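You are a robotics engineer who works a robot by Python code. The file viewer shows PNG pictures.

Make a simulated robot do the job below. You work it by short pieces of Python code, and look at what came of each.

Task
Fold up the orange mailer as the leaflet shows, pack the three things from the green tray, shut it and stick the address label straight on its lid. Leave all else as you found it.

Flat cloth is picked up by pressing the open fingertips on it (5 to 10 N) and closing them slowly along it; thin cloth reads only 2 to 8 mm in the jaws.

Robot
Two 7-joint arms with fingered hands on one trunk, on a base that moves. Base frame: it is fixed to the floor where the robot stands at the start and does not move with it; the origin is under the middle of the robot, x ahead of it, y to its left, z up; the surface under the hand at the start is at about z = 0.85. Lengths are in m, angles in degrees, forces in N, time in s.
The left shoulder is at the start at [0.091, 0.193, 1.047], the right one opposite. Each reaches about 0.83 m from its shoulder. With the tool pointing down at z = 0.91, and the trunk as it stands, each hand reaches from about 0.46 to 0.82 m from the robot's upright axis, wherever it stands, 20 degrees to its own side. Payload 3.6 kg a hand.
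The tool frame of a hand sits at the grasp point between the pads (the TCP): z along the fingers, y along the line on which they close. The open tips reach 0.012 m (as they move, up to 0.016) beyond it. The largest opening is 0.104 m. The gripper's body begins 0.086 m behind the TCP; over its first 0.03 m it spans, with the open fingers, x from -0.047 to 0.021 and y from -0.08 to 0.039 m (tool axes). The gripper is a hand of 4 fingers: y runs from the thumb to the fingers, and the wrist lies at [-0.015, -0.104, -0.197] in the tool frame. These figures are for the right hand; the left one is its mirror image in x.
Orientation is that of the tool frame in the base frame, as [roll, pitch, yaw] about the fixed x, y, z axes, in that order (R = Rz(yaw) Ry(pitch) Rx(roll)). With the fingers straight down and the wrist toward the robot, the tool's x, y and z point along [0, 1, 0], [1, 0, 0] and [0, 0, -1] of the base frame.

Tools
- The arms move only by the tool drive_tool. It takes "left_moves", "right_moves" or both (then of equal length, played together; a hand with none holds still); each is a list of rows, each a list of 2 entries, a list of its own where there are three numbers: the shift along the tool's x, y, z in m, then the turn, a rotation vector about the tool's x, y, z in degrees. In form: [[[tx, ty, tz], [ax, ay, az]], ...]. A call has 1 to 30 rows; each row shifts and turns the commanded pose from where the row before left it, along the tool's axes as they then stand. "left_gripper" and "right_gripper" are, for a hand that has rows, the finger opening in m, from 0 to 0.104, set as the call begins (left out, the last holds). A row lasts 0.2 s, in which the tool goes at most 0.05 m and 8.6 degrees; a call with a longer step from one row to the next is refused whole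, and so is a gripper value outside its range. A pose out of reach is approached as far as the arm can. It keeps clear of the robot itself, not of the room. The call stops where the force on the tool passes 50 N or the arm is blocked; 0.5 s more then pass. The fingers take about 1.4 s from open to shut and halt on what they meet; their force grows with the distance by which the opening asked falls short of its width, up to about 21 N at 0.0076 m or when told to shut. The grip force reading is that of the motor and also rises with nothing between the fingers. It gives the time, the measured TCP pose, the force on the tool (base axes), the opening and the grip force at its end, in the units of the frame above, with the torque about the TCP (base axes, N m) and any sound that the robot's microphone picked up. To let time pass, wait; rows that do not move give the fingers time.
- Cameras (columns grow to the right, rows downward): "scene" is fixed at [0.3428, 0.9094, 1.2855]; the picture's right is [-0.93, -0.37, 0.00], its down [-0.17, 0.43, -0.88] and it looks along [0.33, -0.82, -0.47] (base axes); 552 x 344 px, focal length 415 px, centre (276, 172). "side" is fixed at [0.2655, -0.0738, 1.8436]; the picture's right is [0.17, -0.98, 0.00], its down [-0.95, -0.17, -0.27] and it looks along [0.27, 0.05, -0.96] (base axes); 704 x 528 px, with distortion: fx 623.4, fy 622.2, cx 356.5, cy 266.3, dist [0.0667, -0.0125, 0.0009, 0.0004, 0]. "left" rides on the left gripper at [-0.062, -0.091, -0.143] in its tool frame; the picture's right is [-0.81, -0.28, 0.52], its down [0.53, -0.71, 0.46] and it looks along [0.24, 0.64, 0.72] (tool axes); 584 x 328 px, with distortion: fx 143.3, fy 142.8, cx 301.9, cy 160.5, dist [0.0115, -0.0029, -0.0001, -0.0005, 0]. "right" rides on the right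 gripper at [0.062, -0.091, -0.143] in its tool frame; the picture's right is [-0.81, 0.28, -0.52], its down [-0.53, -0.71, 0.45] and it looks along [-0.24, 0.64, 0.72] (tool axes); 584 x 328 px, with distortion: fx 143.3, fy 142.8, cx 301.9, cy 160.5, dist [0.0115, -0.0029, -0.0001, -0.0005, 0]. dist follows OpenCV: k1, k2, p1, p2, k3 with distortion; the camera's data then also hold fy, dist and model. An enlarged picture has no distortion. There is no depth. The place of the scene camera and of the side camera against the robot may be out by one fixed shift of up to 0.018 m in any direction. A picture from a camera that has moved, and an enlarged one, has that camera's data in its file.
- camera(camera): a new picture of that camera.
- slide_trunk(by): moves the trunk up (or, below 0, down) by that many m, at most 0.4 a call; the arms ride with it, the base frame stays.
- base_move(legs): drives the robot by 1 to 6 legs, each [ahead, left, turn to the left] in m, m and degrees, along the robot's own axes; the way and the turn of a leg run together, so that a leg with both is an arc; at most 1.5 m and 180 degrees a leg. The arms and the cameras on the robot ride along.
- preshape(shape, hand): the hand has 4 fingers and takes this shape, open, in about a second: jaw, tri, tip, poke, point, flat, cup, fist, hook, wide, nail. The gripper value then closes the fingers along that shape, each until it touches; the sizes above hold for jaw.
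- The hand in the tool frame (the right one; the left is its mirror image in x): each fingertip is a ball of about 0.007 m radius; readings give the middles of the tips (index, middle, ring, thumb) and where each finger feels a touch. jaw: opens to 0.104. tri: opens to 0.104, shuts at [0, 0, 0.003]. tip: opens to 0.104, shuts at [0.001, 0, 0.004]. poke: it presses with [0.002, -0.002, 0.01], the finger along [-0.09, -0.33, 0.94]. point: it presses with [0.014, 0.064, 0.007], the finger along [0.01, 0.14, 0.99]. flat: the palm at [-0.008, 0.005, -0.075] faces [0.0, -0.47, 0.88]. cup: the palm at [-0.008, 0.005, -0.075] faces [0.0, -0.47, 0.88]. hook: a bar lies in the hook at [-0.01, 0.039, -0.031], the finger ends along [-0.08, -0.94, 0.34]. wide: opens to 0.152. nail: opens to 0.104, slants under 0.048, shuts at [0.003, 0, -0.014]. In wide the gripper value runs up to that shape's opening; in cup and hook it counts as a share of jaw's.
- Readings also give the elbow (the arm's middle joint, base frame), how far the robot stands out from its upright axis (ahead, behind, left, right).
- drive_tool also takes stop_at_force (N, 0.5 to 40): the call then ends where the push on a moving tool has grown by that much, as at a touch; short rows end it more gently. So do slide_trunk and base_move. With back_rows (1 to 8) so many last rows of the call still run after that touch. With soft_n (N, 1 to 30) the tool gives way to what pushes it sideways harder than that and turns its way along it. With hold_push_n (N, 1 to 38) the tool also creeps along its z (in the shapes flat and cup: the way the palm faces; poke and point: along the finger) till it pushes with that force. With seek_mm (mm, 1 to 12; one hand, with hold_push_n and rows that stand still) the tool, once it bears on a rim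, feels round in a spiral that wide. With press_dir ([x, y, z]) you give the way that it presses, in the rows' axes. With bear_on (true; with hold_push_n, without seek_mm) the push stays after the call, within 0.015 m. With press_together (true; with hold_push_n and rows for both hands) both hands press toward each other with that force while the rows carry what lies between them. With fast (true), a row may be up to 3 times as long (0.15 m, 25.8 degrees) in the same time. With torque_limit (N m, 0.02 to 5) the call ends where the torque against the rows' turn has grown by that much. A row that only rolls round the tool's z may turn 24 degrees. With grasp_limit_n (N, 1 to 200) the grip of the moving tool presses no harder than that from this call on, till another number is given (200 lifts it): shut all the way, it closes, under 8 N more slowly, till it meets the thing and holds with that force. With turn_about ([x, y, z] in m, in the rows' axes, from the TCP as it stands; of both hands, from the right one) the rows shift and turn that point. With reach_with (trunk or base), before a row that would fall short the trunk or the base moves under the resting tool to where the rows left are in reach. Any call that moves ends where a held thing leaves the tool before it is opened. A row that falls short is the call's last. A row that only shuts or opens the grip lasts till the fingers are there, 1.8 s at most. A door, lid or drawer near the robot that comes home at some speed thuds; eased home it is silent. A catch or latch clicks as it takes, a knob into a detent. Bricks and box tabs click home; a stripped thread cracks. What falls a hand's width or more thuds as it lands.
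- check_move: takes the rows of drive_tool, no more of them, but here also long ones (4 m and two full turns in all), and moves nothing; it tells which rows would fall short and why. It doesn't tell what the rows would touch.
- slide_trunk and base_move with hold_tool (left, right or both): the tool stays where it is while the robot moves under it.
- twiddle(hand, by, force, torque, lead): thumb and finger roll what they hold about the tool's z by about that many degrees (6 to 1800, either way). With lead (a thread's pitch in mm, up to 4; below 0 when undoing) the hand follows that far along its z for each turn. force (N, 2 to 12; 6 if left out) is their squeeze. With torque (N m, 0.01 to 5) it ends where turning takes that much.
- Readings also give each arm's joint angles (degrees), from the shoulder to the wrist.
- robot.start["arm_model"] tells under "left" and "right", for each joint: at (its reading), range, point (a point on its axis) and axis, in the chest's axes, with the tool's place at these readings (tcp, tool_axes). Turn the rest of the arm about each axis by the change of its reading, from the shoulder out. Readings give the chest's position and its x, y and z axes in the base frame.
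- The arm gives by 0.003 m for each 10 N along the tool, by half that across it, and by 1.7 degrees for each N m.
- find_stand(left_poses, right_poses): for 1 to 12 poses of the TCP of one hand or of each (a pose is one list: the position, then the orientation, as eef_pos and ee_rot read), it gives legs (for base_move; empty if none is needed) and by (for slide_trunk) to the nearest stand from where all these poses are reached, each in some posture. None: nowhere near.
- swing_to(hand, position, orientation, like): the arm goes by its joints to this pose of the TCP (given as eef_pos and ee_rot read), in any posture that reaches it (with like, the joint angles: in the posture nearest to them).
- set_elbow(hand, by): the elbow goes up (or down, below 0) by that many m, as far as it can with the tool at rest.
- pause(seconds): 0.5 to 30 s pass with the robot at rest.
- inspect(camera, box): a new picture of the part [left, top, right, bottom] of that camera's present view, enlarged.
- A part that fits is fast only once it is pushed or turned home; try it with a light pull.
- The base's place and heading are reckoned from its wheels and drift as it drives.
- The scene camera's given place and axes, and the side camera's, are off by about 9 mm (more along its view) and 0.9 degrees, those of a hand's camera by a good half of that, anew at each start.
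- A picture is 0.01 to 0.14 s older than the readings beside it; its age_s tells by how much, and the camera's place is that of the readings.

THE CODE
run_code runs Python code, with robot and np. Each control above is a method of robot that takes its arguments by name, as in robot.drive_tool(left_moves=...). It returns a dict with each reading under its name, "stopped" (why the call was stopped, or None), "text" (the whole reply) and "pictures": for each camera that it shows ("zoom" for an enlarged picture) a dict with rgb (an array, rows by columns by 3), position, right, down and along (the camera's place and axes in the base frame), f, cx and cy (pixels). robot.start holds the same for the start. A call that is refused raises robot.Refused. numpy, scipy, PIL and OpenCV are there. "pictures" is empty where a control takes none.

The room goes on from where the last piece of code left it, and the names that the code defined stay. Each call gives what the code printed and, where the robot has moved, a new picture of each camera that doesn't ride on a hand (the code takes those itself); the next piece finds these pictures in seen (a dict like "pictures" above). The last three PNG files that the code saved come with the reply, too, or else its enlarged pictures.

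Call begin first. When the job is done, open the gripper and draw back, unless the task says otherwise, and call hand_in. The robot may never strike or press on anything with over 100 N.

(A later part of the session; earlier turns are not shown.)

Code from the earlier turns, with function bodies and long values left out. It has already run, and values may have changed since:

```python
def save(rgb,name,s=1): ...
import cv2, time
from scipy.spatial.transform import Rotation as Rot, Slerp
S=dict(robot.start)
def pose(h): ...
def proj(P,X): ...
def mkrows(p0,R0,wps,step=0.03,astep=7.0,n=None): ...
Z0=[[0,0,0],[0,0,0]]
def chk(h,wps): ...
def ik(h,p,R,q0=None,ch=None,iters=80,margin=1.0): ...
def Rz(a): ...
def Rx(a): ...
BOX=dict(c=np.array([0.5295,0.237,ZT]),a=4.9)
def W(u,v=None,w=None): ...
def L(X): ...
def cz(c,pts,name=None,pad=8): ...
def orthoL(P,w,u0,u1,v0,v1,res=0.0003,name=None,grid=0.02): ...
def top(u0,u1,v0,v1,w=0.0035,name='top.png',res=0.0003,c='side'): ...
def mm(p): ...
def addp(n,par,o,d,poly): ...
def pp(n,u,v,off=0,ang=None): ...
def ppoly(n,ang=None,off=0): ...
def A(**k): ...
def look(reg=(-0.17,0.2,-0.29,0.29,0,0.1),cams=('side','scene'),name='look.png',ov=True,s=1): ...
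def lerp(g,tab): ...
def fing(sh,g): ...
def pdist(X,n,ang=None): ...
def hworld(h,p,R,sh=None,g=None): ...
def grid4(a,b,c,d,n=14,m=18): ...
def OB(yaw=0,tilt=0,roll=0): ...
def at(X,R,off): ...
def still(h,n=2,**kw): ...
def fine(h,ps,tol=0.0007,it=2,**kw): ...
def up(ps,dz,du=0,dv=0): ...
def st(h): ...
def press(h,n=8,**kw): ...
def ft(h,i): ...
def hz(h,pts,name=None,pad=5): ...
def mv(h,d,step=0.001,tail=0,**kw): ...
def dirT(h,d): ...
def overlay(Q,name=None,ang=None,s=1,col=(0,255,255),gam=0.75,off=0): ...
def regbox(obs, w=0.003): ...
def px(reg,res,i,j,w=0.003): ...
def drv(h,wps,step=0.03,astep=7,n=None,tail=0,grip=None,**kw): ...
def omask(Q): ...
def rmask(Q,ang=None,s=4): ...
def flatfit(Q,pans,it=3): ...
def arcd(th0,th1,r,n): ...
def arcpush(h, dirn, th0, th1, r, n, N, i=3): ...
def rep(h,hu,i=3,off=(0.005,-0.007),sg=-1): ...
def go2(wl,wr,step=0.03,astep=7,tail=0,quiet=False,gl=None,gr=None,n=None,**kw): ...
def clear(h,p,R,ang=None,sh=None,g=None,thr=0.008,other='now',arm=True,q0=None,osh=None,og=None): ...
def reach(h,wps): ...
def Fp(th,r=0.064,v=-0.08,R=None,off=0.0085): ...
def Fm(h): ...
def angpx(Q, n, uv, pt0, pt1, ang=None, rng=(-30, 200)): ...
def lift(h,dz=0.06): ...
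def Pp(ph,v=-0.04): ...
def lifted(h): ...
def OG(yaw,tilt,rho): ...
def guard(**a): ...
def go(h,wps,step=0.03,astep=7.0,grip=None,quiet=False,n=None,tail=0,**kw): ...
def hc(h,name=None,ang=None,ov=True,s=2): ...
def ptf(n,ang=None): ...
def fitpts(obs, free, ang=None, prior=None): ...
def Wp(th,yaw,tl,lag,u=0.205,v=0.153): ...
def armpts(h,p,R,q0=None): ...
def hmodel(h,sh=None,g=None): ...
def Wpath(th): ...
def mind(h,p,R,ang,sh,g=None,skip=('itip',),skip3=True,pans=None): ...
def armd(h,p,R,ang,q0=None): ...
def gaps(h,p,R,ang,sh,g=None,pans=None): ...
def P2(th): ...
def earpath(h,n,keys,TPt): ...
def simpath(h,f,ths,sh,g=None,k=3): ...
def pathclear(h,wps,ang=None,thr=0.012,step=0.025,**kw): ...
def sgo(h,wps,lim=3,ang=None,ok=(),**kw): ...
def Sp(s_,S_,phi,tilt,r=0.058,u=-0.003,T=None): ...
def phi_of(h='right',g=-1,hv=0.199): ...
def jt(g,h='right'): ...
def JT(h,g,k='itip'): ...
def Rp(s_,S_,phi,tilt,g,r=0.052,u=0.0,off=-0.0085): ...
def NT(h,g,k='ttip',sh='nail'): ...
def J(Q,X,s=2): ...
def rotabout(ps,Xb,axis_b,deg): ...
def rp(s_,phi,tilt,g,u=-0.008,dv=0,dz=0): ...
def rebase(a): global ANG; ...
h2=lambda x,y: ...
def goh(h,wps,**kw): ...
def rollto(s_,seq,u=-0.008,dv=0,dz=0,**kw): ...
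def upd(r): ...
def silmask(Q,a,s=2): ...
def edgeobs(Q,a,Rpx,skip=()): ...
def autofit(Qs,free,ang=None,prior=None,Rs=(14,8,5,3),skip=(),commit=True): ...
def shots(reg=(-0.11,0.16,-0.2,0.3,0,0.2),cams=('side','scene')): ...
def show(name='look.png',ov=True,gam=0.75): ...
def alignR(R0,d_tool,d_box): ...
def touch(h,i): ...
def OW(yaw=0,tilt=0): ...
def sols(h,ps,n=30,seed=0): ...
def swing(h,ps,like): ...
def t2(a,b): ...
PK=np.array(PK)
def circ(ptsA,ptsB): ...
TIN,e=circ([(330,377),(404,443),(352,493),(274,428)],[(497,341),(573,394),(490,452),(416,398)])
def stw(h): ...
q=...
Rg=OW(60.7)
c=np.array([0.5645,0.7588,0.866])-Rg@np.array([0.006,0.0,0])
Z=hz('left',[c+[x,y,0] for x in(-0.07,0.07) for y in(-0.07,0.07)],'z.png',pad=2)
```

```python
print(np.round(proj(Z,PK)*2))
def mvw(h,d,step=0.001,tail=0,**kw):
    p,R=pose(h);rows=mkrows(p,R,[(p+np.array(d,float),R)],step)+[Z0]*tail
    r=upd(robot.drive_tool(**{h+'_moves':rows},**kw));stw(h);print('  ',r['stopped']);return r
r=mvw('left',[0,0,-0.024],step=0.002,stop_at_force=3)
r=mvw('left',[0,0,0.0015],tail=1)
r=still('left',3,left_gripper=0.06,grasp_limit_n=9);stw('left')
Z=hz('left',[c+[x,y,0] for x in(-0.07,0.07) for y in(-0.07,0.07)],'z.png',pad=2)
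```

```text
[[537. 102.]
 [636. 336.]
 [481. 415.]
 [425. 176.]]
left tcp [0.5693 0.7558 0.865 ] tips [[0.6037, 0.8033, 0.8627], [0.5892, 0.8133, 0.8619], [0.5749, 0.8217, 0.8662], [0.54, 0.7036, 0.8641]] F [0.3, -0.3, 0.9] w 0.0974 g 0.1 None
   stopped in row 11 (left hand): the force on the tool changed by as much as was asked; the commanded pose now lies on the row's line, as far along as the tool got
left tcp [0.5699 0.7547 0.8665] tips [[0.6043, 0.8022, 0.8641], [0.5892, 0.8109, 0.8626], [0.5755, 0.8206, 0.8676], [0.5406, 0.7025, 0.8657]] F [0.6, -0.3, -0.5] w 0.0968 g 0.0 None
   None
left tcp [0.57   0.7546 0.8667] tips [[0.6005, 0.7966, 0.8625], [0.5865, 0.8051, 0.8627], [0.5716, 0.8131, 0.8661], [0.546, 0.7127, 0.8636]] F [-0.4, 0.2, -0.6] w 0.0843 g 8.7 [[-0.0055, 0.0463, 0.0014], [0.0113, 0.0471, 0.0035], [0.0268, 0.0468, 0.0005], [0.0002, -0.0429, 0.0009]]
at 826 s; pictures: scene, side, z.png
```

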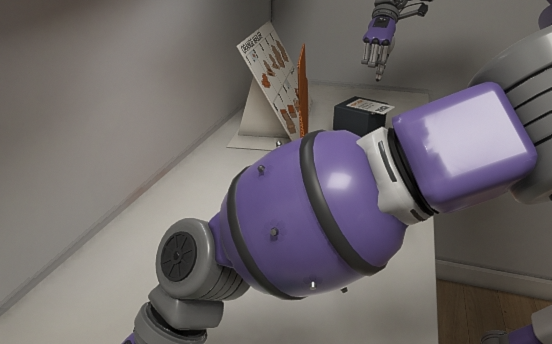

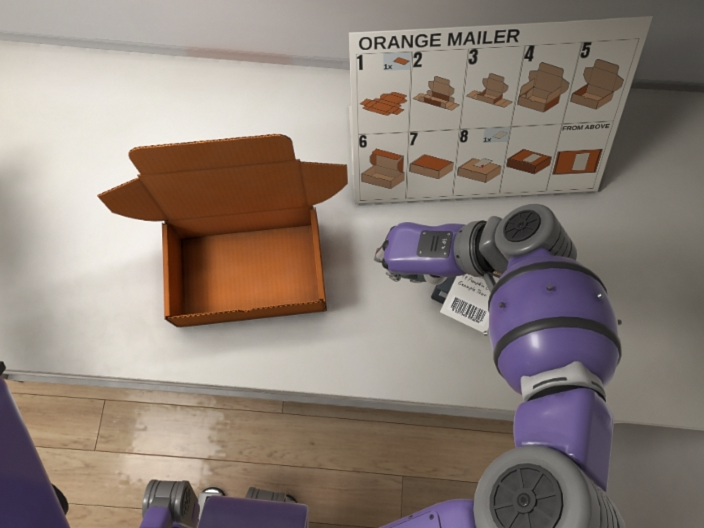

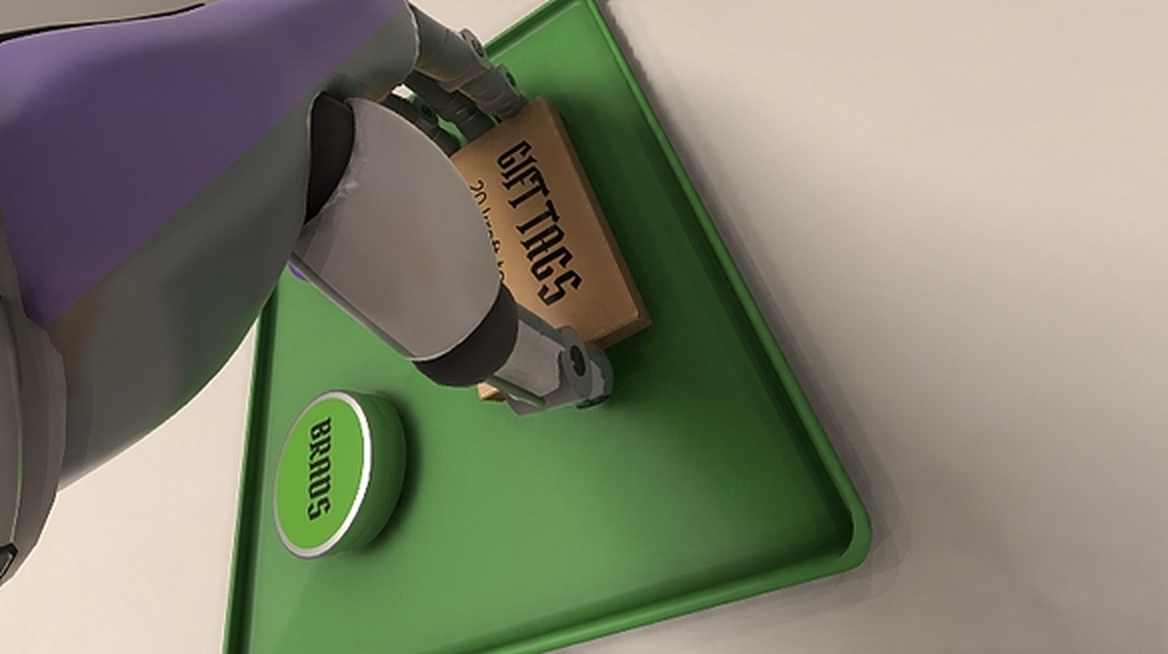

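```python
r=mvw('left',[0,0,0.04],step=0.008,tail=1)
assert not r['stopped'] and S['left_gripper_width']>0.08
pt=(W(0.012,0.0,0.125),OB(-82))
wps=[(np.array([0.55,0.72,0.985]),OW(50)),(np.array([0.49,0.55,0.985]),OW(0)),(W(-0.02,0.22,0.135),OB(-70)),(W(-0.01,0.05,0.13),OB(-82)),pt]
print(pathclear('left',wps+[up(pt,-0.108)]));reach('left',wps+[up(pt,-0.108)])
Z=hc('left','z.png',ov=False)
```

```text
left tcp [0.5698 0.7559 0.9074] tips [[0.6003, 0.7979, 0.9032], [0.5863, 0.8064, 0.9034], [0.5714, 0.8144, 0.9068], [0.5458, 0.714, 0.9043]] F [0.7, -0.3, -0.3] w 0.0843 g 8.2 [[-0.0062, 0.0471, 0.0014], [0.0105, 0.0465, 0.0048], [0.0269, 0.0454, -0.0006], [-0.0004, -0.0429, 0.001]]
   None
path left {'IK': 0, 'base:itip': 4.0, 'table:itip': 7.0}
{'IK': 0, 'base:itip': 4.0, 'table:itip': 7.0}
left left hand would fall short: row 5, 6 (row 5: joint 2 at its end (1 is at the shoulder); short by 0.052 m and 0.0 degrees; another posture of the arm reaches the last pose; with reach_with the robot looks for a place from which the rows are in reach)
at 828 s; pictures: scene, side, z.png
```

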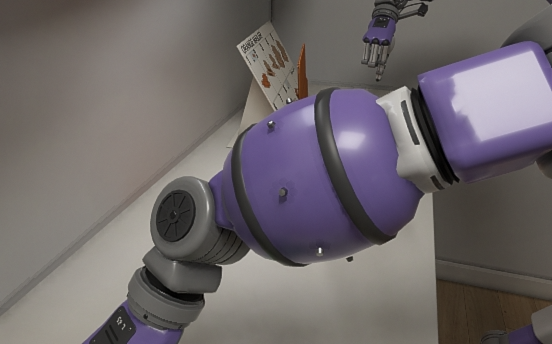

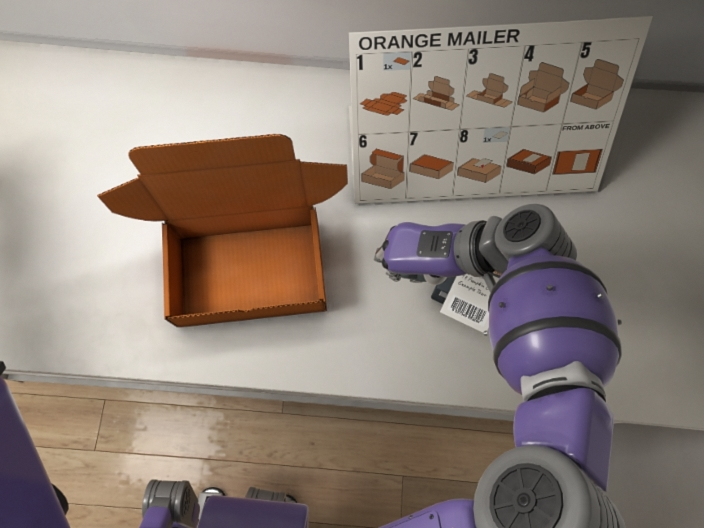

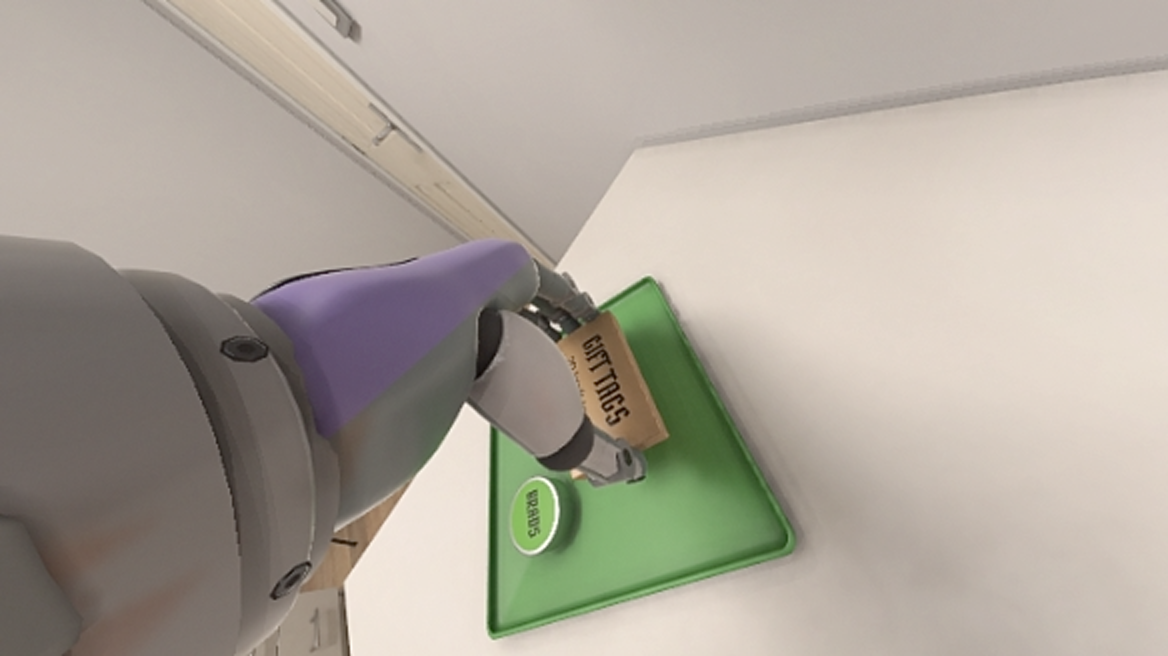

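```python
go('left',wps[:2],step=0.02,astep=5);stw('left');print(S['left_joint angles'],S['left_elbow'])
ok=reach('left',wps[2:]+[up(pt,-0.108)])
for o in sols('left',pt,n=24)[:8]:print(o)
```

```text
left t831 tcp [ 99.2 388.1 133.2] idx [147.2, 368.5, 129.0] mid [152.1, 384.1, 129.3] th [52.7, 401.4, 130.1] F [ 0.8 -0.1  0.3] w 0.0833 touch [[-0.0054, 0.0457, 0.0028], [0.0109, 0.0455, 0.0047], [0.0271, 0.0463, -0.0002], [0.0004, -0.0428, 0.0019]] elb [0.1319, 0.6712, 1.2743]  
left tcp [0.4883 0.5505 0.9832] tips [[0.5399, 0.5451, 0.979], [0.5403, 0.5615, 0.9793], [0.5392, 0.5788, 0.9843], [0.44, 0.5503, 0.9801]] F [0.8, 0.1, 0.3] w 0.0833 g 8.9 [[-0.0054, 0.0457, 0.0028], [0.0109, 0.0455, 0.0047], [0.0271, 0.0463, -0.0002], [0.0004, -0.0428, 0.0019]]
[-5.9, 114.1, 21.6, 114.5, 75.5, -39.7, 46.0] [0.1319, 0.6712, 1.2743]
left left hand would fall short: row 3, 4 (row 3: joint 2 at its end (1 is at the shoulder); short by 0.051 m and 0.0 degrees; another posture of the arm reaches the last pose; with reach_with the robot looks for a place from which the rows are in reach)
(47.00214749722528, array([110.,  24., -81.,  96.,  83., -60.,   1.]), array([0.199, 0.445, 1.158]))
(7.815321579932501, array([  72.,   -9.,  -21.,   96.,   37., -107.,  -26.]), array([0.174, 0.364, 1.074]))
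(4.45199560374644, array([ 145.,   16., -127.,   96.,  -55.,   25.,  168.]), array([0.194, 0.425, 1.237]))
(1.2113429066464505, array([ 153.,    8., -141.,   96.,  163.,  -17.,  -41.]), array([0.188, 0.405, 1.257]))
(1.0025597982990746, array([ 156.,    3., -146.,   96.,    6.,   17.,  119.]), array([0.185, 0.394, 1.263]))
at 831 s; pictures: scene, side
```

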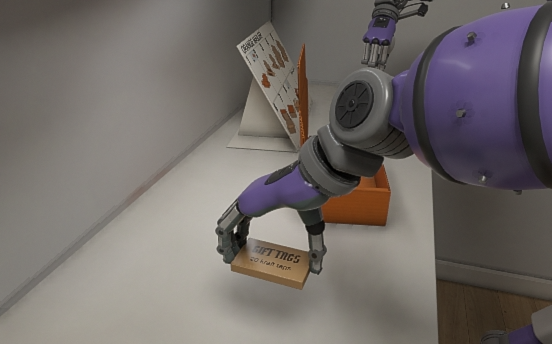

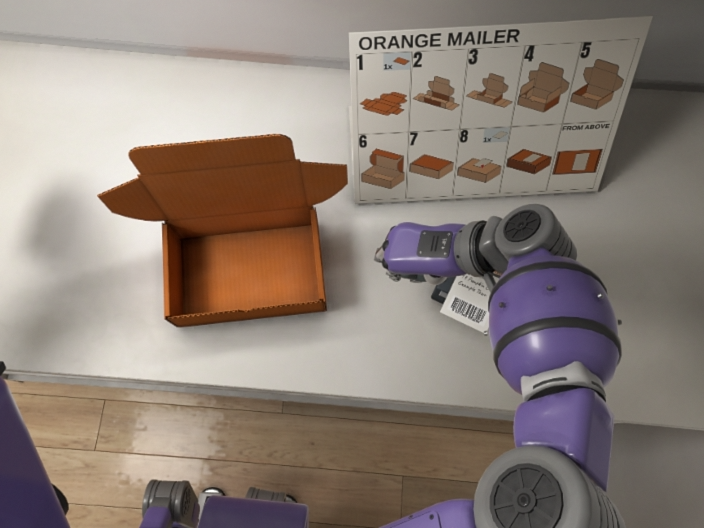

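```python
upd(robot.preshape(shape='jaw',hand='right'))
pg=(W(-0.010,-0.1185,0.045),OB(90))
sgo('right',[up(pg,0.11,dv=-0.03),up(pg,0.05)],grip=0.035,lim=4)
fine('right',up(pg,0.05));go('right',[pg],step=0.012);fine('right',pg)
still('right',3,right_gripper=0.0,grasp_limit_n=200);st('right')
Qs=shots();a=autofit(Qs,['du','dv','yaw','B','lid'])
def slide(h,cN,aN,dz=0.0005):
    p0=pose(h);Xl=L(p0[0]);Rrel=Rz(BOX['a']).T@p0[1]
    tgt=(cN+Rz(aN)@(Xl+[0,0,dz]),Rz(aN)@Rrel)
    assert reach(h,[tgt])
    goh(h,[tgt],step=0.006,astep=2,tail=1)
    BOX['c']=cN;BOX['a']=aN
    Qs=shots();a=autofit(Qs,['du','dv','yaw'],Rs=(20,14,8),commit=False);a=autofit(Qs,['du','dv','yaw','B','lid'],ang=a);show();st(h)
slide('right',np.array([0.478,0.222,0.85]),5.0)
```

```text
path right {}
right t834 tcp [ -12.2 -119.9   95.8] idx [-18.0, -96.2, 91.8] mid [-1.4, -94.8, 91.7] th [-12.3, -145.2, 92.9] F [0.3 0.3 0.8] w 0.0362 touch None elb [0.3286, -0.1701, 1.2663]  
right t837 tcp [  -8.7 -120.7   42.7] idx [-14.6, -97.0, 38.9] mid [2.0, -95.5, 38.9] th [-8.8, -147.1, 39.9] F [-0.1  0.7  0.8] w 0.0352 touch None elb [0.3448, -0.1676, 1.2378]  
right t840 tcp [  -9.9 -117.5   42.7] idx [-18.2, -111.5, 38.8] mid [0.9, -110.1, 39.4] th [-9.9, -129.8, 40.0] F [-0.1  0.9 -0.3] w 0.0058 touch [[0.008, 0.0017, 0.0041], [-0.0111, 0.0016, 0.0032], [-0.0262, 0.0023, -0.0005], [0.0012, -0.0066, 0.0023]] elb [0.3399, -0.1664, 1.2409]  
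fit {'du': -0.0002, 'dv': -0.0024, 'yaw': -0.3, 'B': 86.4, 'lid': -0.6} n 217 med 0.24
{'c': array([0.5018, 0.1474, 0.85  ]), 'a': 15.924178597303415} {'base': 0.0, 'F': 89.7, 'B': 86.4, 'lid': -0.6, 'tuck': 0.7, 'eFL': 90.0, 'eBL': 90.0, 'SL': 90.0, 'TL': 90.0, 'IL': 90.0, 'wL': 8.2, 'eFR': 90.0, 'eBR': 90.0, 'SR': 90.0, 'TR': 90.0, 'IR': 90.0, 'wR': -1.1, 'pitch': 0.0}
right every row is in reach
right t844 tcp [-34.2 -32.9  44.4] idx [-36.0, -27.2, 40.8] mid [-23.6, -29.1, 41.1] th [-36.2, -45.1, 41.6] F [-1.   0.3  0.4] w 0.0038 touch [[0.0031, 0.0032, 0.0045], [-0.0102, 0.0009, 0.0029], [-0.0268, -0.0009, -0.0005], [-0.0013, -0.0068, 0.0033]] elb [0.3368, -0.1659, 1.2549]  
fit {'du': 0.0081, 'dv': 0.0031, 'yaw': -2.6} n 270 med 1.03
fit {'du': 0.0068, 'dv': 0.0027, 'yaw': -2.4, 'B': 86.4, 'lid': -1.1} n 240 med 0.45
{'c': array([0.4848, 0.2221, 0.85  ]), 'a': 2.590660637914276} {'base': 0.0, 'F': 89.7, 'B': 86.4, 'lid': -1.1, 'tuck': 0.7, 'eFL': 90.0, 'eBL': 90.0, 'SL': 90.0, 'TL': 90.0, 'IL': 90.0, 'wL': 8.2, 'eFR': 90.0, 'eBR': 90.0, 'SR': 90.0, 'TR': 90.0, 'IR': 90.0, 'wR': -1.1, 'pitch': 0.0}
right t844 tcp [ -12.  -115.3   44.4] idx [-15.1, -110.1, 40.8] mid [-2.5, -109.2, 41.1] th [-11.2, -127.6, 41.6] F [-1.   0.   0.4] w 0.0038 touch [[0.0031, 0.0032, 0.0045], [-0.0102, 0.0009, 0.0029], [-0.0268, -0.0009, -0.0005], [-0.0013, -0.0068, 0.0033]] elb [0.3368, -0.1659, 1.2549]
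at 844 s; pictures: scene, side, look.png
```

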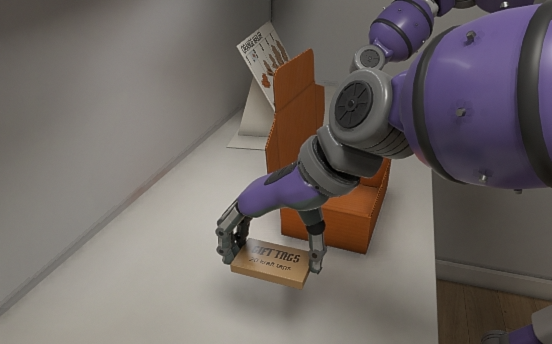

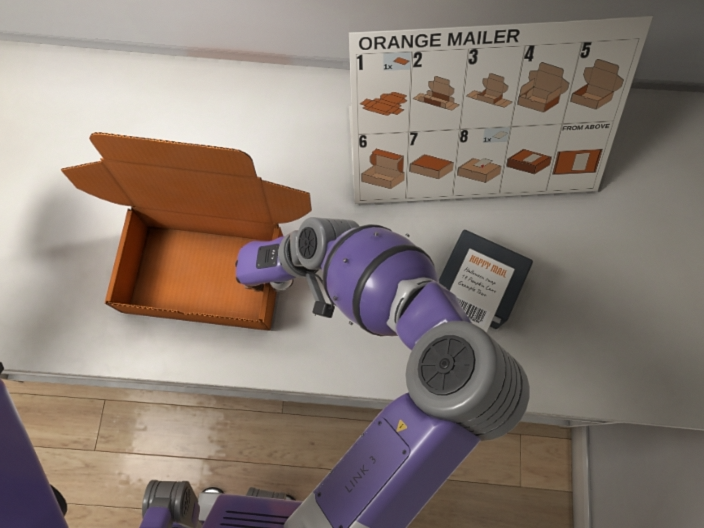

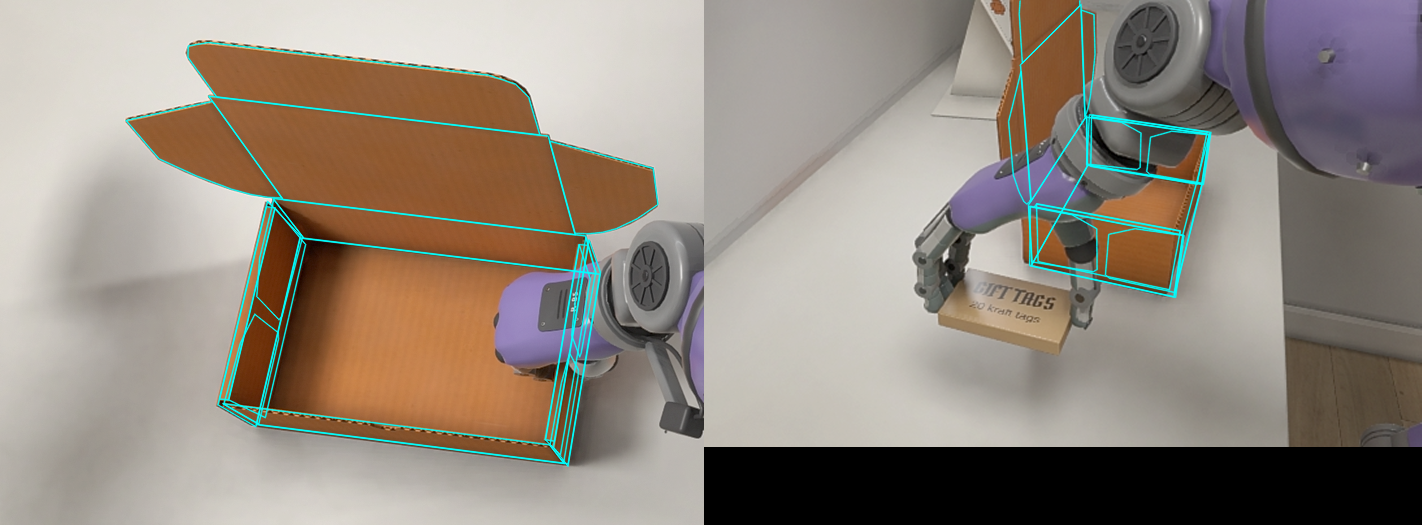

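```python
still('right',4,right_gripper=0.035);st('right')
lift('right',0.08)
go('right',[up(pose('right'),0.04,dv=-0.14,du=-0.02)])
Qs=shots();a=autofit(Qs,['du','dv','yaw'],Rs=(20,14,8),commit=False);a=autofit(Qs,['du','dv','yaw','B','lid','F','wL','wR'],ang=a);show()
pt=(W(0.012,0.0,0.115),OB(-82))
wps=[(W(-0.02,0.22,0.135),OB(-65)),(W(-0.01,0.05,0.12),OB(-82)),pt]
print(pathclear('left',wps+[up(pt,-0.098)]));reach('left',wps+[up(pt,-0.098)])
```

```text
right t846 tcp [ -11.9 -115.4   44.6] idx [-18.8, -90.8, 40.9] mid [-2.9, -90.7, 40.2] th [-10.7, -141.4, 40.9] F [ 0.3 -0.3 -0.5] w 0.0348 touch None elb [0.337, -0.1683, 1.2542]  
right t848 tcp [ -11.  -115.3  122.5] idx [-17.9, -90.7, 118.8] mid [-0.6, -90.2, 118.5] th [-9.7, -141.3, 118.8] F [ 0.5  0.6 -0.5] w 0.0348 touch None elb [0.3152, -0.1718, 1.2995]  
right t849 tcp [ -28.4 -255.5  163.9] idx [-35.3, -230.9, 160.3] mid [-18.0, -230.3, 159.9] th [-27.2, -281.5, 160.2] F [ 0.1 -0.2  0. ] w 0.035 touch None elb [0.2374, -0.2514, 1.2845]  
fit {'du': 0.0115, 'dv': 0.0053, 'yaw': -5.0} n 290 med 0.42
fit {'du': 0.0111, 'dv': 0.005, 'yaw': -4.9, 'B': 85.6, 'lid': -0.2, 'F': 89.6, 'wL': 7.9, 'wR': -0.2} n 297 med 0.39
{'c': array([0.4957, 0.2212, 0.85  ]), 'a': -2.262958438796532} {'base': 0.0, 'F': 89.6, 'B': 85.6, 'lid': -0.2, 'tuck': 0.7, 'eFL': 90.0, 'eBL': 90.0, 'SL': 90.0, 'TL': 90.0, 'IL': 90.0, 'wL': 7.9, 'eFR': 90.0, 'eBR': 90.0, 'SR': 90.0, 'TR': 90.0, 'IR': 90.0, 'wR': -0.2, 'pitch': 0.0}
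path left {'IK': 0, 'base:itip': 4.0, 'table:itip': 7.0}
{'IK': 0, 'base:itip': 4.0, 'table:itip': 7.0}
left left hand would fall short: row 3, 4 (row 3: joint 2 at its end (1 is at the shoulder); short by 0.008 m and 0.0 degrees; another posture of the arm reaches the last pose; with reach_with the robot looks for a place from which the rows are in reach)
at 849 s; pictures: scene, side, look.png
```

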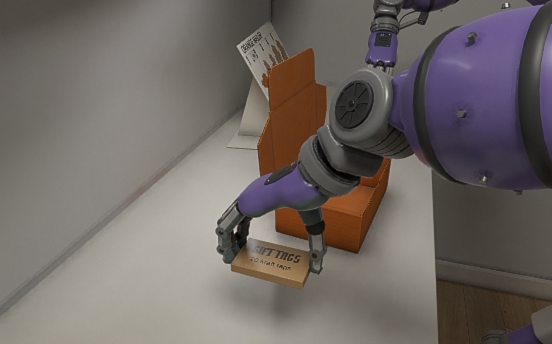

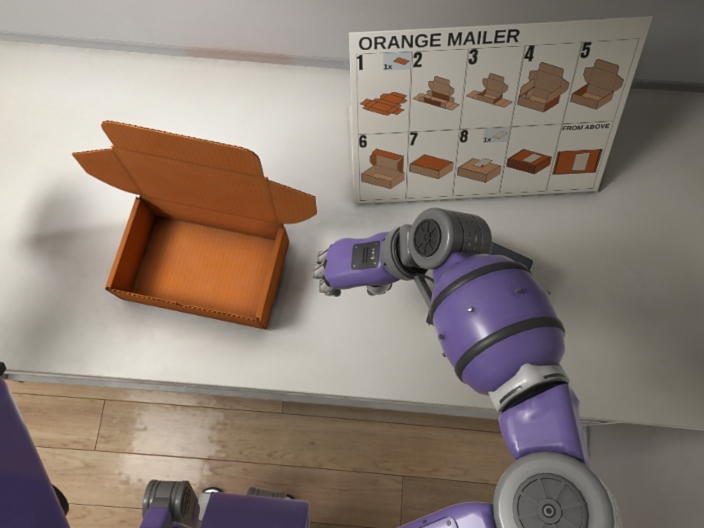

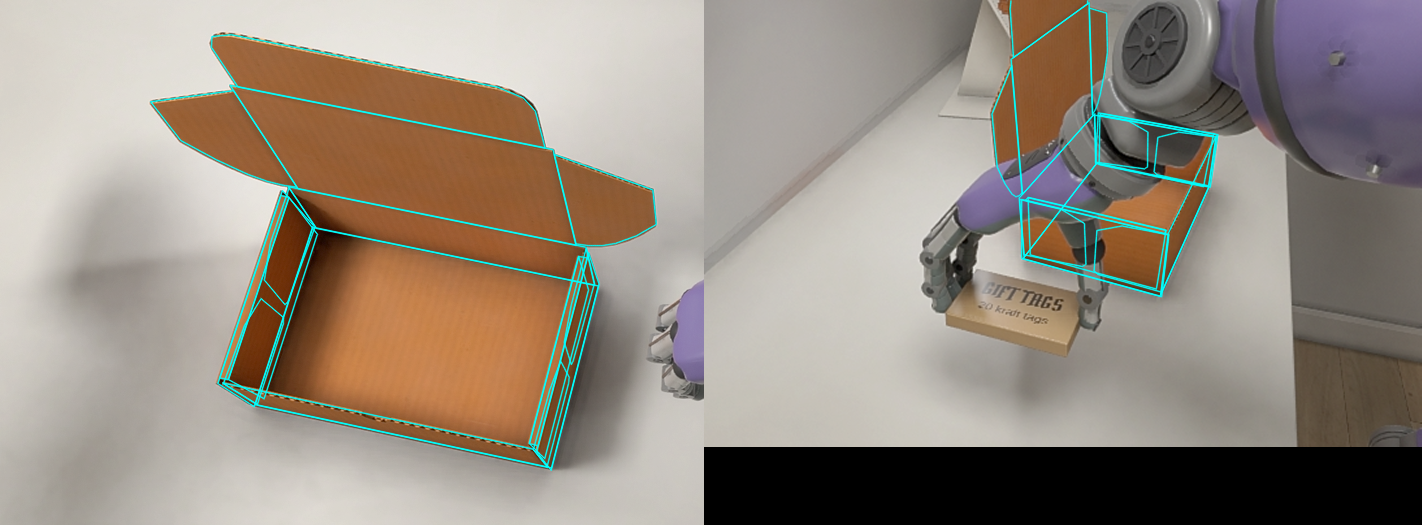

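```python
upd(robot.set_elbow(hand='left',by=-0.07));stw('left');print(S['left_joint angles'],S['left_elbow'])
pt=(W(0.012,0.005,0.108),OB(-84))
wps=[(W(-0.02,0.22,0.125),OB(-65)),(W(-0.01,0.05,0.11),OB(-84)),pt]
print(pathclear('left',wps+[up(pt,-0.091)]));reach('left',wps+[up(pt,-0.091)])
```

```text
left tcp [0.4882 0.5509 0.9832] tips [[0.5393, 0.545, 0.9793], [0.5401, 0.562, 0.9791], [0.5384, 0.5787, 0.9817], [0.4402, 0.5507, 0.9802]] F [-0.5, -0.4, -0.9] w 0.0835 g 9.0 [[-0.0058, 0.0469, 0.0019], [0.0112, 0.046, 0.0047], [0.0267, 0.0461, 0.0004], [0.0, -0.044, 0.0009]]
[-32.3, 103.2, 57.3, 114.5, 71.6, -54.1, 40.1] [0.1242, 0.686, 1.2066]
path left {'IK': 0, 'base:itip': 4.0, 'table:itip': 7.0}
{'IK': 0, 'base:itip': 4.0, 'table:itip': 7.0}
left left hand would fall short: row 3, 4 (row 3: joint 1, 2 at its end (1 is at the shoulder); short by 0.006 m and 0.0 degrees; another posture of the arm reaches the last pose; with reach_with the robot looks for a place from which the rows are in reach)
at 851 s; pictures: scene, side
```

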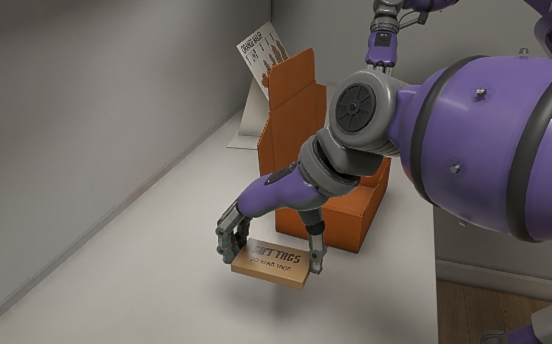

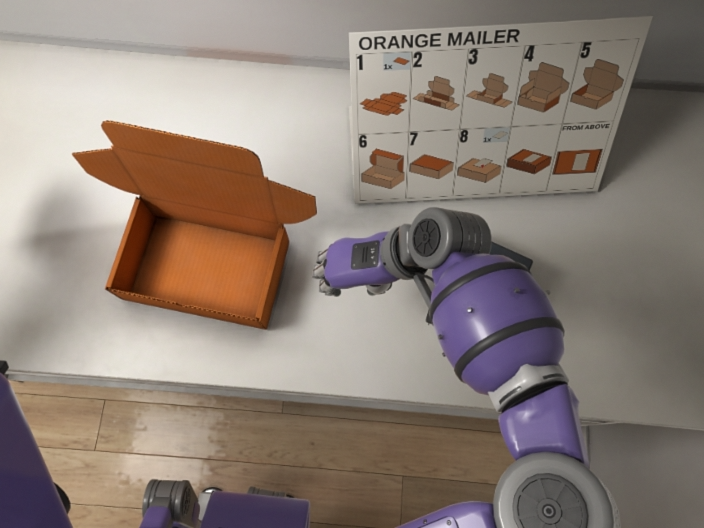

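```python
qs=[-55,135,60,105,110,-30,-35]
for yaw in(-85,-65,-45):
  for w in (0.017,0.105):
    print('yaw',yaw,'w',w)
    for u in(0.02,0.0,-0.02,-0.04):
        print('  u',u,[int(ik('left',W(u,v,w),OB(yaw),qs)[1]*1000) for v in(0.05,0.035,0.02,0,-0.02,-0.04,-0.06)])
```

```text
yaw -85 w 0.017
  u 0.02 [0, 6, 14, 25, 36, 48, 61]
  u 0.0 [0, 0, 3, 14, 26, 39, 52]
  u -0.02 [0, 0, 0, 4, 17, 30, 43]
  u -0.04 [0, 0, 0, 0, 8, 21, 35]
yaw -85 w 0.105
  u 0.02 [0, 0, 2, 13, 24, 36, 49]
  u 0.0 [0, 0, 0, 3, 14, 27, 40]
  u -0.02 [0, 0, 0, 0, 5, 18, 31]
  u -0.04 [0, 0, 0, 0, 0, 9, 23]
yaw -65 w 0.017
  u 0.02 [0, 0, 0, 9, 22, 35, 49]
  u 0.0 [0, 0, 0, 0, 12, 26, 40]
  u -0.02 [0, 0, 0, 0, 4, 18, 33]
  u -0.04 [0, 0, 0, 0, 0, 11, 26]
yaw -65 w 0.105
  u 0.02 [0, 0, 0, 0, 10, 23, 36]
  u 0.0 [0, 0, 0, 0, 1, 14, 28]
  u -0.02 [0, 0, 0, 0, 0, 6, 21]
  u -0.04 [0, 0, 0, 0, 0, 0, 14]
yaw -45 w 0.017
  u 0.02 [0, 0, 0, 5, 19, 33, 48]
  u 0.0 [0, 0, 0, 0, 11, 26, 41]
  u -0.02 [0, 0, 0, 0, 4, 20, 35]
  u -0.04 [0, 0, 0, 0, 0, 14, 30]
yaw -45 w 0.105
  u 0.02 [0, 0, 0, 0, 7, 21, 35]
  u 0.0 [0, 0, 0, 0, 0, 14, 28]
  u -0.02 [0, 0, 0, 0, 0, 8, 23]
  u -0.04 [0, 0, 0, 0, 0, 3, 18]
at 851 s; pictures: none, as the robot has not moved
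```

```python
pt=(W(0.011,0.037,0.108),OB(-81))
wps=[(W(-0.02,0.22,0.125),OB(-65)),(W(-0.005,0.07,0.11),OB(-81)),pt]
w=pathclear('left',wps+[up(pt,-0.091)]);assert reach('left',wps+[up(pt,-0.091)])
go('left',wps,step=0.02,astep=5);fine('left',pt)
go('left',[up(pt,-0.08)],step=0.012);fine('left',up(pt,-0.082))
r=mv('left',[0,0,-0.016],step=0.0015,stop_at_force=2.5)
Z=hc('left','z.png',ov=False)
```

```text
path left {'base:itip': 4.0, 'table:itip': 7.0}
left every row is in reach
left t856 tcp [ 12.1  34.8 108.2] idx [14.2, -17.3, 105.1] mid [30.9, -14.9, 104.3] th [5.6, 81.4, 105.1] F [-0.3 -0.1  1. ] w 0.0813 touch [[-0.0067, 0.0472, 0.0027], [0.0104, 0.047, 0.0039], [0.027, 0.0461, 0.0012], [0.0001, -0.0423, 0.003]] elb [0.3086, 0.559, 1.2137]  
left t859 tcp [10.8 36.1 29.5] idx [12.9, -16.0, 26.3] mid [29.5, -13.7, 25.5] th [3.7, 83.0, 26.4] F [ 0.2 -0.6 -0.5] w 0.0836 touch [[-0.0059, 0.0463, 0.0017], [0.0111, 0.0461, 0.0035], [0.0266, 0.0464, 0.0004], [0.0003, -0.0434, 0.0016]] elb [0.3171, 0.5567, 1.1732]  
left t862 tcp [11.9 39.4 15.6] idx [14.2, -12.7, 12.5] mid [30.9, -10.2, 11.8] th [4.5, 86.3, 12.3] F [ 0.1 -0.4  0.5] w 0.0836 touch [[-0.0056, 0.0467, 0.002], [0.0113, 0.0459, 0.0039], [0.0268, 0.0461, -0.0001], [-0.0004, -0.0434, 0.001]] elb [0.3217, 0.5572, 1.1692] stopped in row 10 (left hand): the force on the tool changed by as much as was asked; the
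at 862 s; pictures: scene, side, z.png
```

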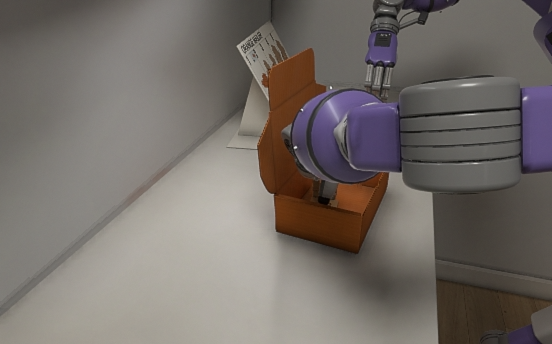

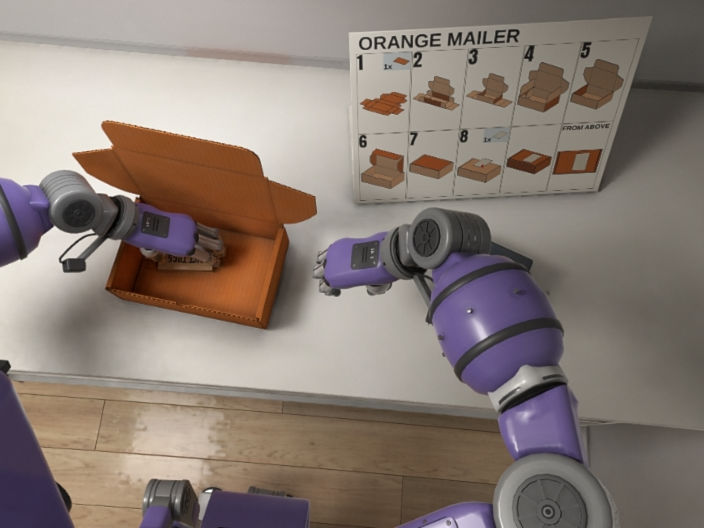

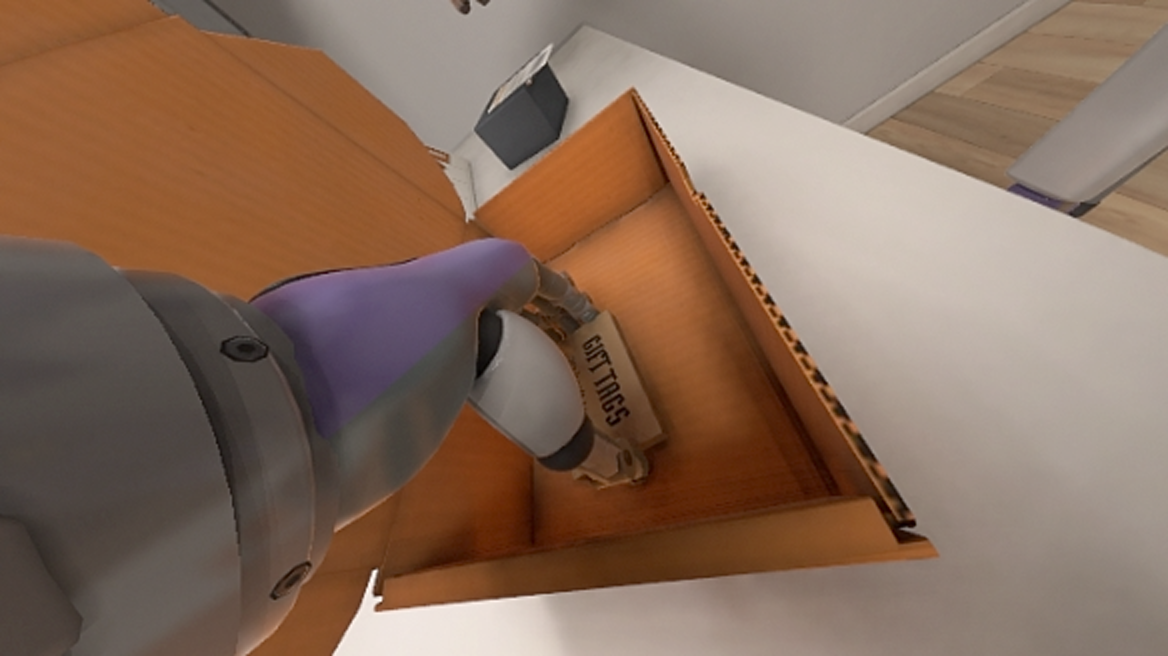

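```python
still('left',3,left_gripper=0.098);st('left')
go('left',[up(pose('left'),0.095)],step=0.015)
go('left',[(W(-0.02,0.22,0.125),OB(-65)),(np.array([0.47,0.55,0.985]),OW(-10))],step=0.03)
upd(robot.preshape(shape='tri',hand='left'));still('left',3,left_gripper=0.058);print(S['left_fingertips'],S['left_joint angles'])
Rg=OW(13);c=np.array([0.4682,0.7664,0.866])-Rg@np.array([0.002,0.0,0])
sgo('left',[(c+[0,0,0.08],Rg)],lim=5)
go('left',[(c+[0,0,0.025],Rg)]);fine('left',(c+[0,0,0.022],Rg));stw('left')
Z=hz('left',[c+[x,y,0] for x in(-0.06,0.06) for y in(-0.06,0.06)],None,pad=2)
im=np.ascontiguousarray(Z['rgb']);im=cv2.resize(im,None,fx=2,fy=2)
def ring(im,Q,C,s=2):
    t=np.linspace(0,2*np.pi,40);uv=(proj(Q,np.c_[C[0]+C[3]*np.cos(t),C[1]+C[3]*np.sin(t),np.full(40,C[2])])+0.5)*s-0.5
    cv2.polylines(im,[np.round(uv).astype(np.int32)],True,(255,0,0),1,cv2.LINE_AA)
ring(im,Z,TIN);save(im,'z.png')
```

```text
left t864 tcp [11.9 39.4 15.3] idx [14.3, -16.8, 11.3] mid [31.8, -13.9, 11.7] th [3.5, 95.9, 12.9] F [ 0.1 -0.3 -0.8] w 0.0959 touch None elb [0.3217, 0.5572, 1.1692]  
left t865 tcp [ 10.5  37.5 111.6] idx [12.9, -18.6, 107.6] mid [30.3, -15.8, 108.1] th [2.1, 94.0, 109.2] F [-0.   1.1  0.8] w 0.0959 touch None elb [0.308, 0.565, 1.2201]  
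left t869 tcp [-36.2 327.5 135.1] idx [18.1, 313.4, 130.3] mid [20.5, 330.9, 130.7] th [-92.7, 336.0, 133.5] F [ 0.4 -0.8  0.7] w 0.0959 touch None elb [0.1034, 0.6952, 1.1992]  
[[-0.0086, 0.0356, 0.0043], [0.0094, 0.0358, 0.0034], [0.0244, -0.0073, -0.0542], [0.0001, -0.0371, 0.0026]] [-26.1, 99.6, 52.9, 114.7, 80.9, -51.7, 23.0]
path left {}
left t874 tcp [-51.5 540.7  96.3] idx [-14.9, 541.8, 92.1] mid [-19.5, 559.2, 92.8] th [-87.3, 530.9, 93.7] F [-0.1  0.5  0.3] w 0.0577 touch None elb [0.0803, 0.6913, 1.1818]  
left t874 tcp [-47.8 542.4  41.6] idx [-11.2, 543.7, 37.5] mid [-15.8, 561.1, 38.4] th [-83.6, 532.7, 38.8] F [-0.9  1.   1.1] w 0.0577 touch None elb [0.0961, 0.6939, 1.1807]  
left tcp [0.4675 0.7649 0.8872] tips [[0.5041, 0.7647, 0.8828], [0.5002, 0.7822, 0.8838], [0.4549, 0.7869, 0.9415], [0.4314, 0.7565, 0.8847]] F [0.3, -0.3, -0.6] w 0.0577 g 0.1 None
at 875 s; pictures: scene, side, z.png
```

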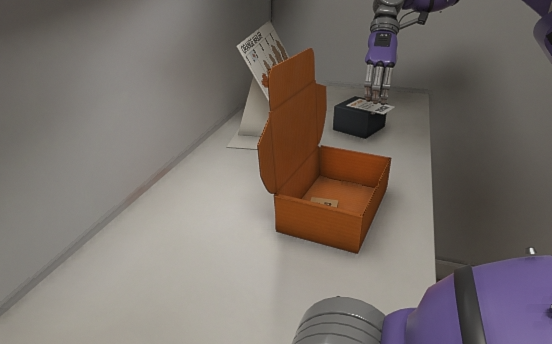

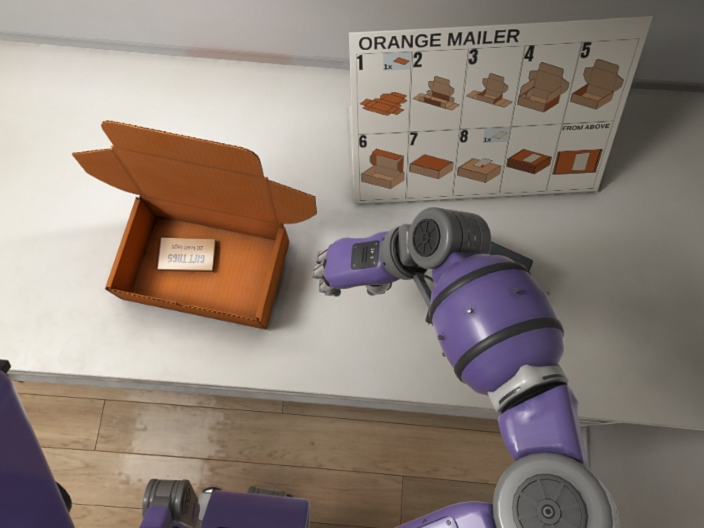

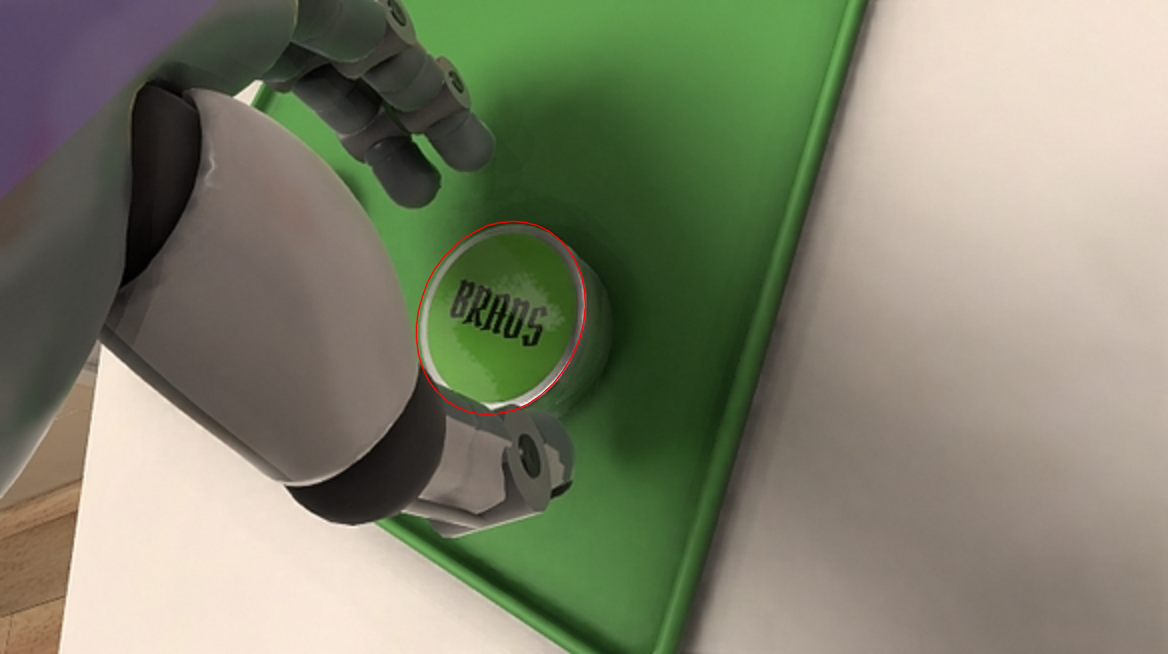

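```python
c=np.array([0.4684,0.7664,0.866]);fine('left',(c+[0,0,0.018],Rg))
r=mvw('left',[0,0,-0.024],step=0.002,stop_at_force=3)
r=mvw('left',[0,0,0.001],tail=1)
r=still('left',3,left_gripper=0.025,grasp_limit_n=9);stw('left')
r=mvw('left',[0,0,0.04],step=0.008,tail=1)
Z=hc('left','z.png',ov=False)
# the pack's place in the box
QS=cz('side',[W(u,v,w) for u in(-0.085,0.085) for v in(-0.13,0.13) for w in (0,0.08)],pad=0);orthoL(QS,0.015,-0.09,0.09,-0.13,0.13,0.0003,'top.png')
```

```text
left tcp [0.4681 0.7673 0.8663] tips [[0.5047, 0.7667, 0.8621], [0.501, 0.7843, 0.8631], [0.4555, 0.7893, 0.9206], [0.4319, 0.7593, 0.8636]] F [-0.2, 0.5, 0.6] w 0.0576 g 0.1 [None, None, None, [-0.0045, -0.0411, 0.0116]]
   stopped in row 11 (left hand): the force on the tool changed by as much as was asked; the commanded pose now lies on the row's line, as far along as the tool got
left tcp [0.4671 0.7667 0.8658] tips [[0.5037, 0.7662, 0.8616], [0.5, 0.7838, 0.8626], [0.4545, 0.7887, 0.9201], [0.4309, 0.7587, 0.8631]] F [0.0, -0.3, -0.6] w 0.0576 g 0.0 None
   None
left tcp [0.4674 0.7666 0.8658] tips [[0.4938, 0.7645, 0.8616], [0.491, 0.781, 0.8614], [0.4554, 0.7893, 0.9279], [0.4404, 0.7602, 0.8628]] F [-0.5, -0.9, 0.6] w 0.0373 g 9.7 [[-0.0072, 0.0207, 0.0041], [0.0078, 0.0207, 0.0047], None, [-0.0008, -0.0232, 0.0027]]
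left tcp [0.467  0.7665 0.9061] tips [[0.4934, 0.7643, 0.9019], [0.4907, 0.7808, 0.9018], [0.4574, 0.7905, 0.9713], [0.44, 0.7602, 0.903]] F [0.5, 0.2, -0.5] w 0.0373 g 9.1 [[-0.0069, 0.0205, 0.0036], [0.0072, 0.0208, 0.0033], None, [-0.0003, -0.0232, 0.0022]]
   None
at 883 s; pictures: scene, side, z.png, top.png
```

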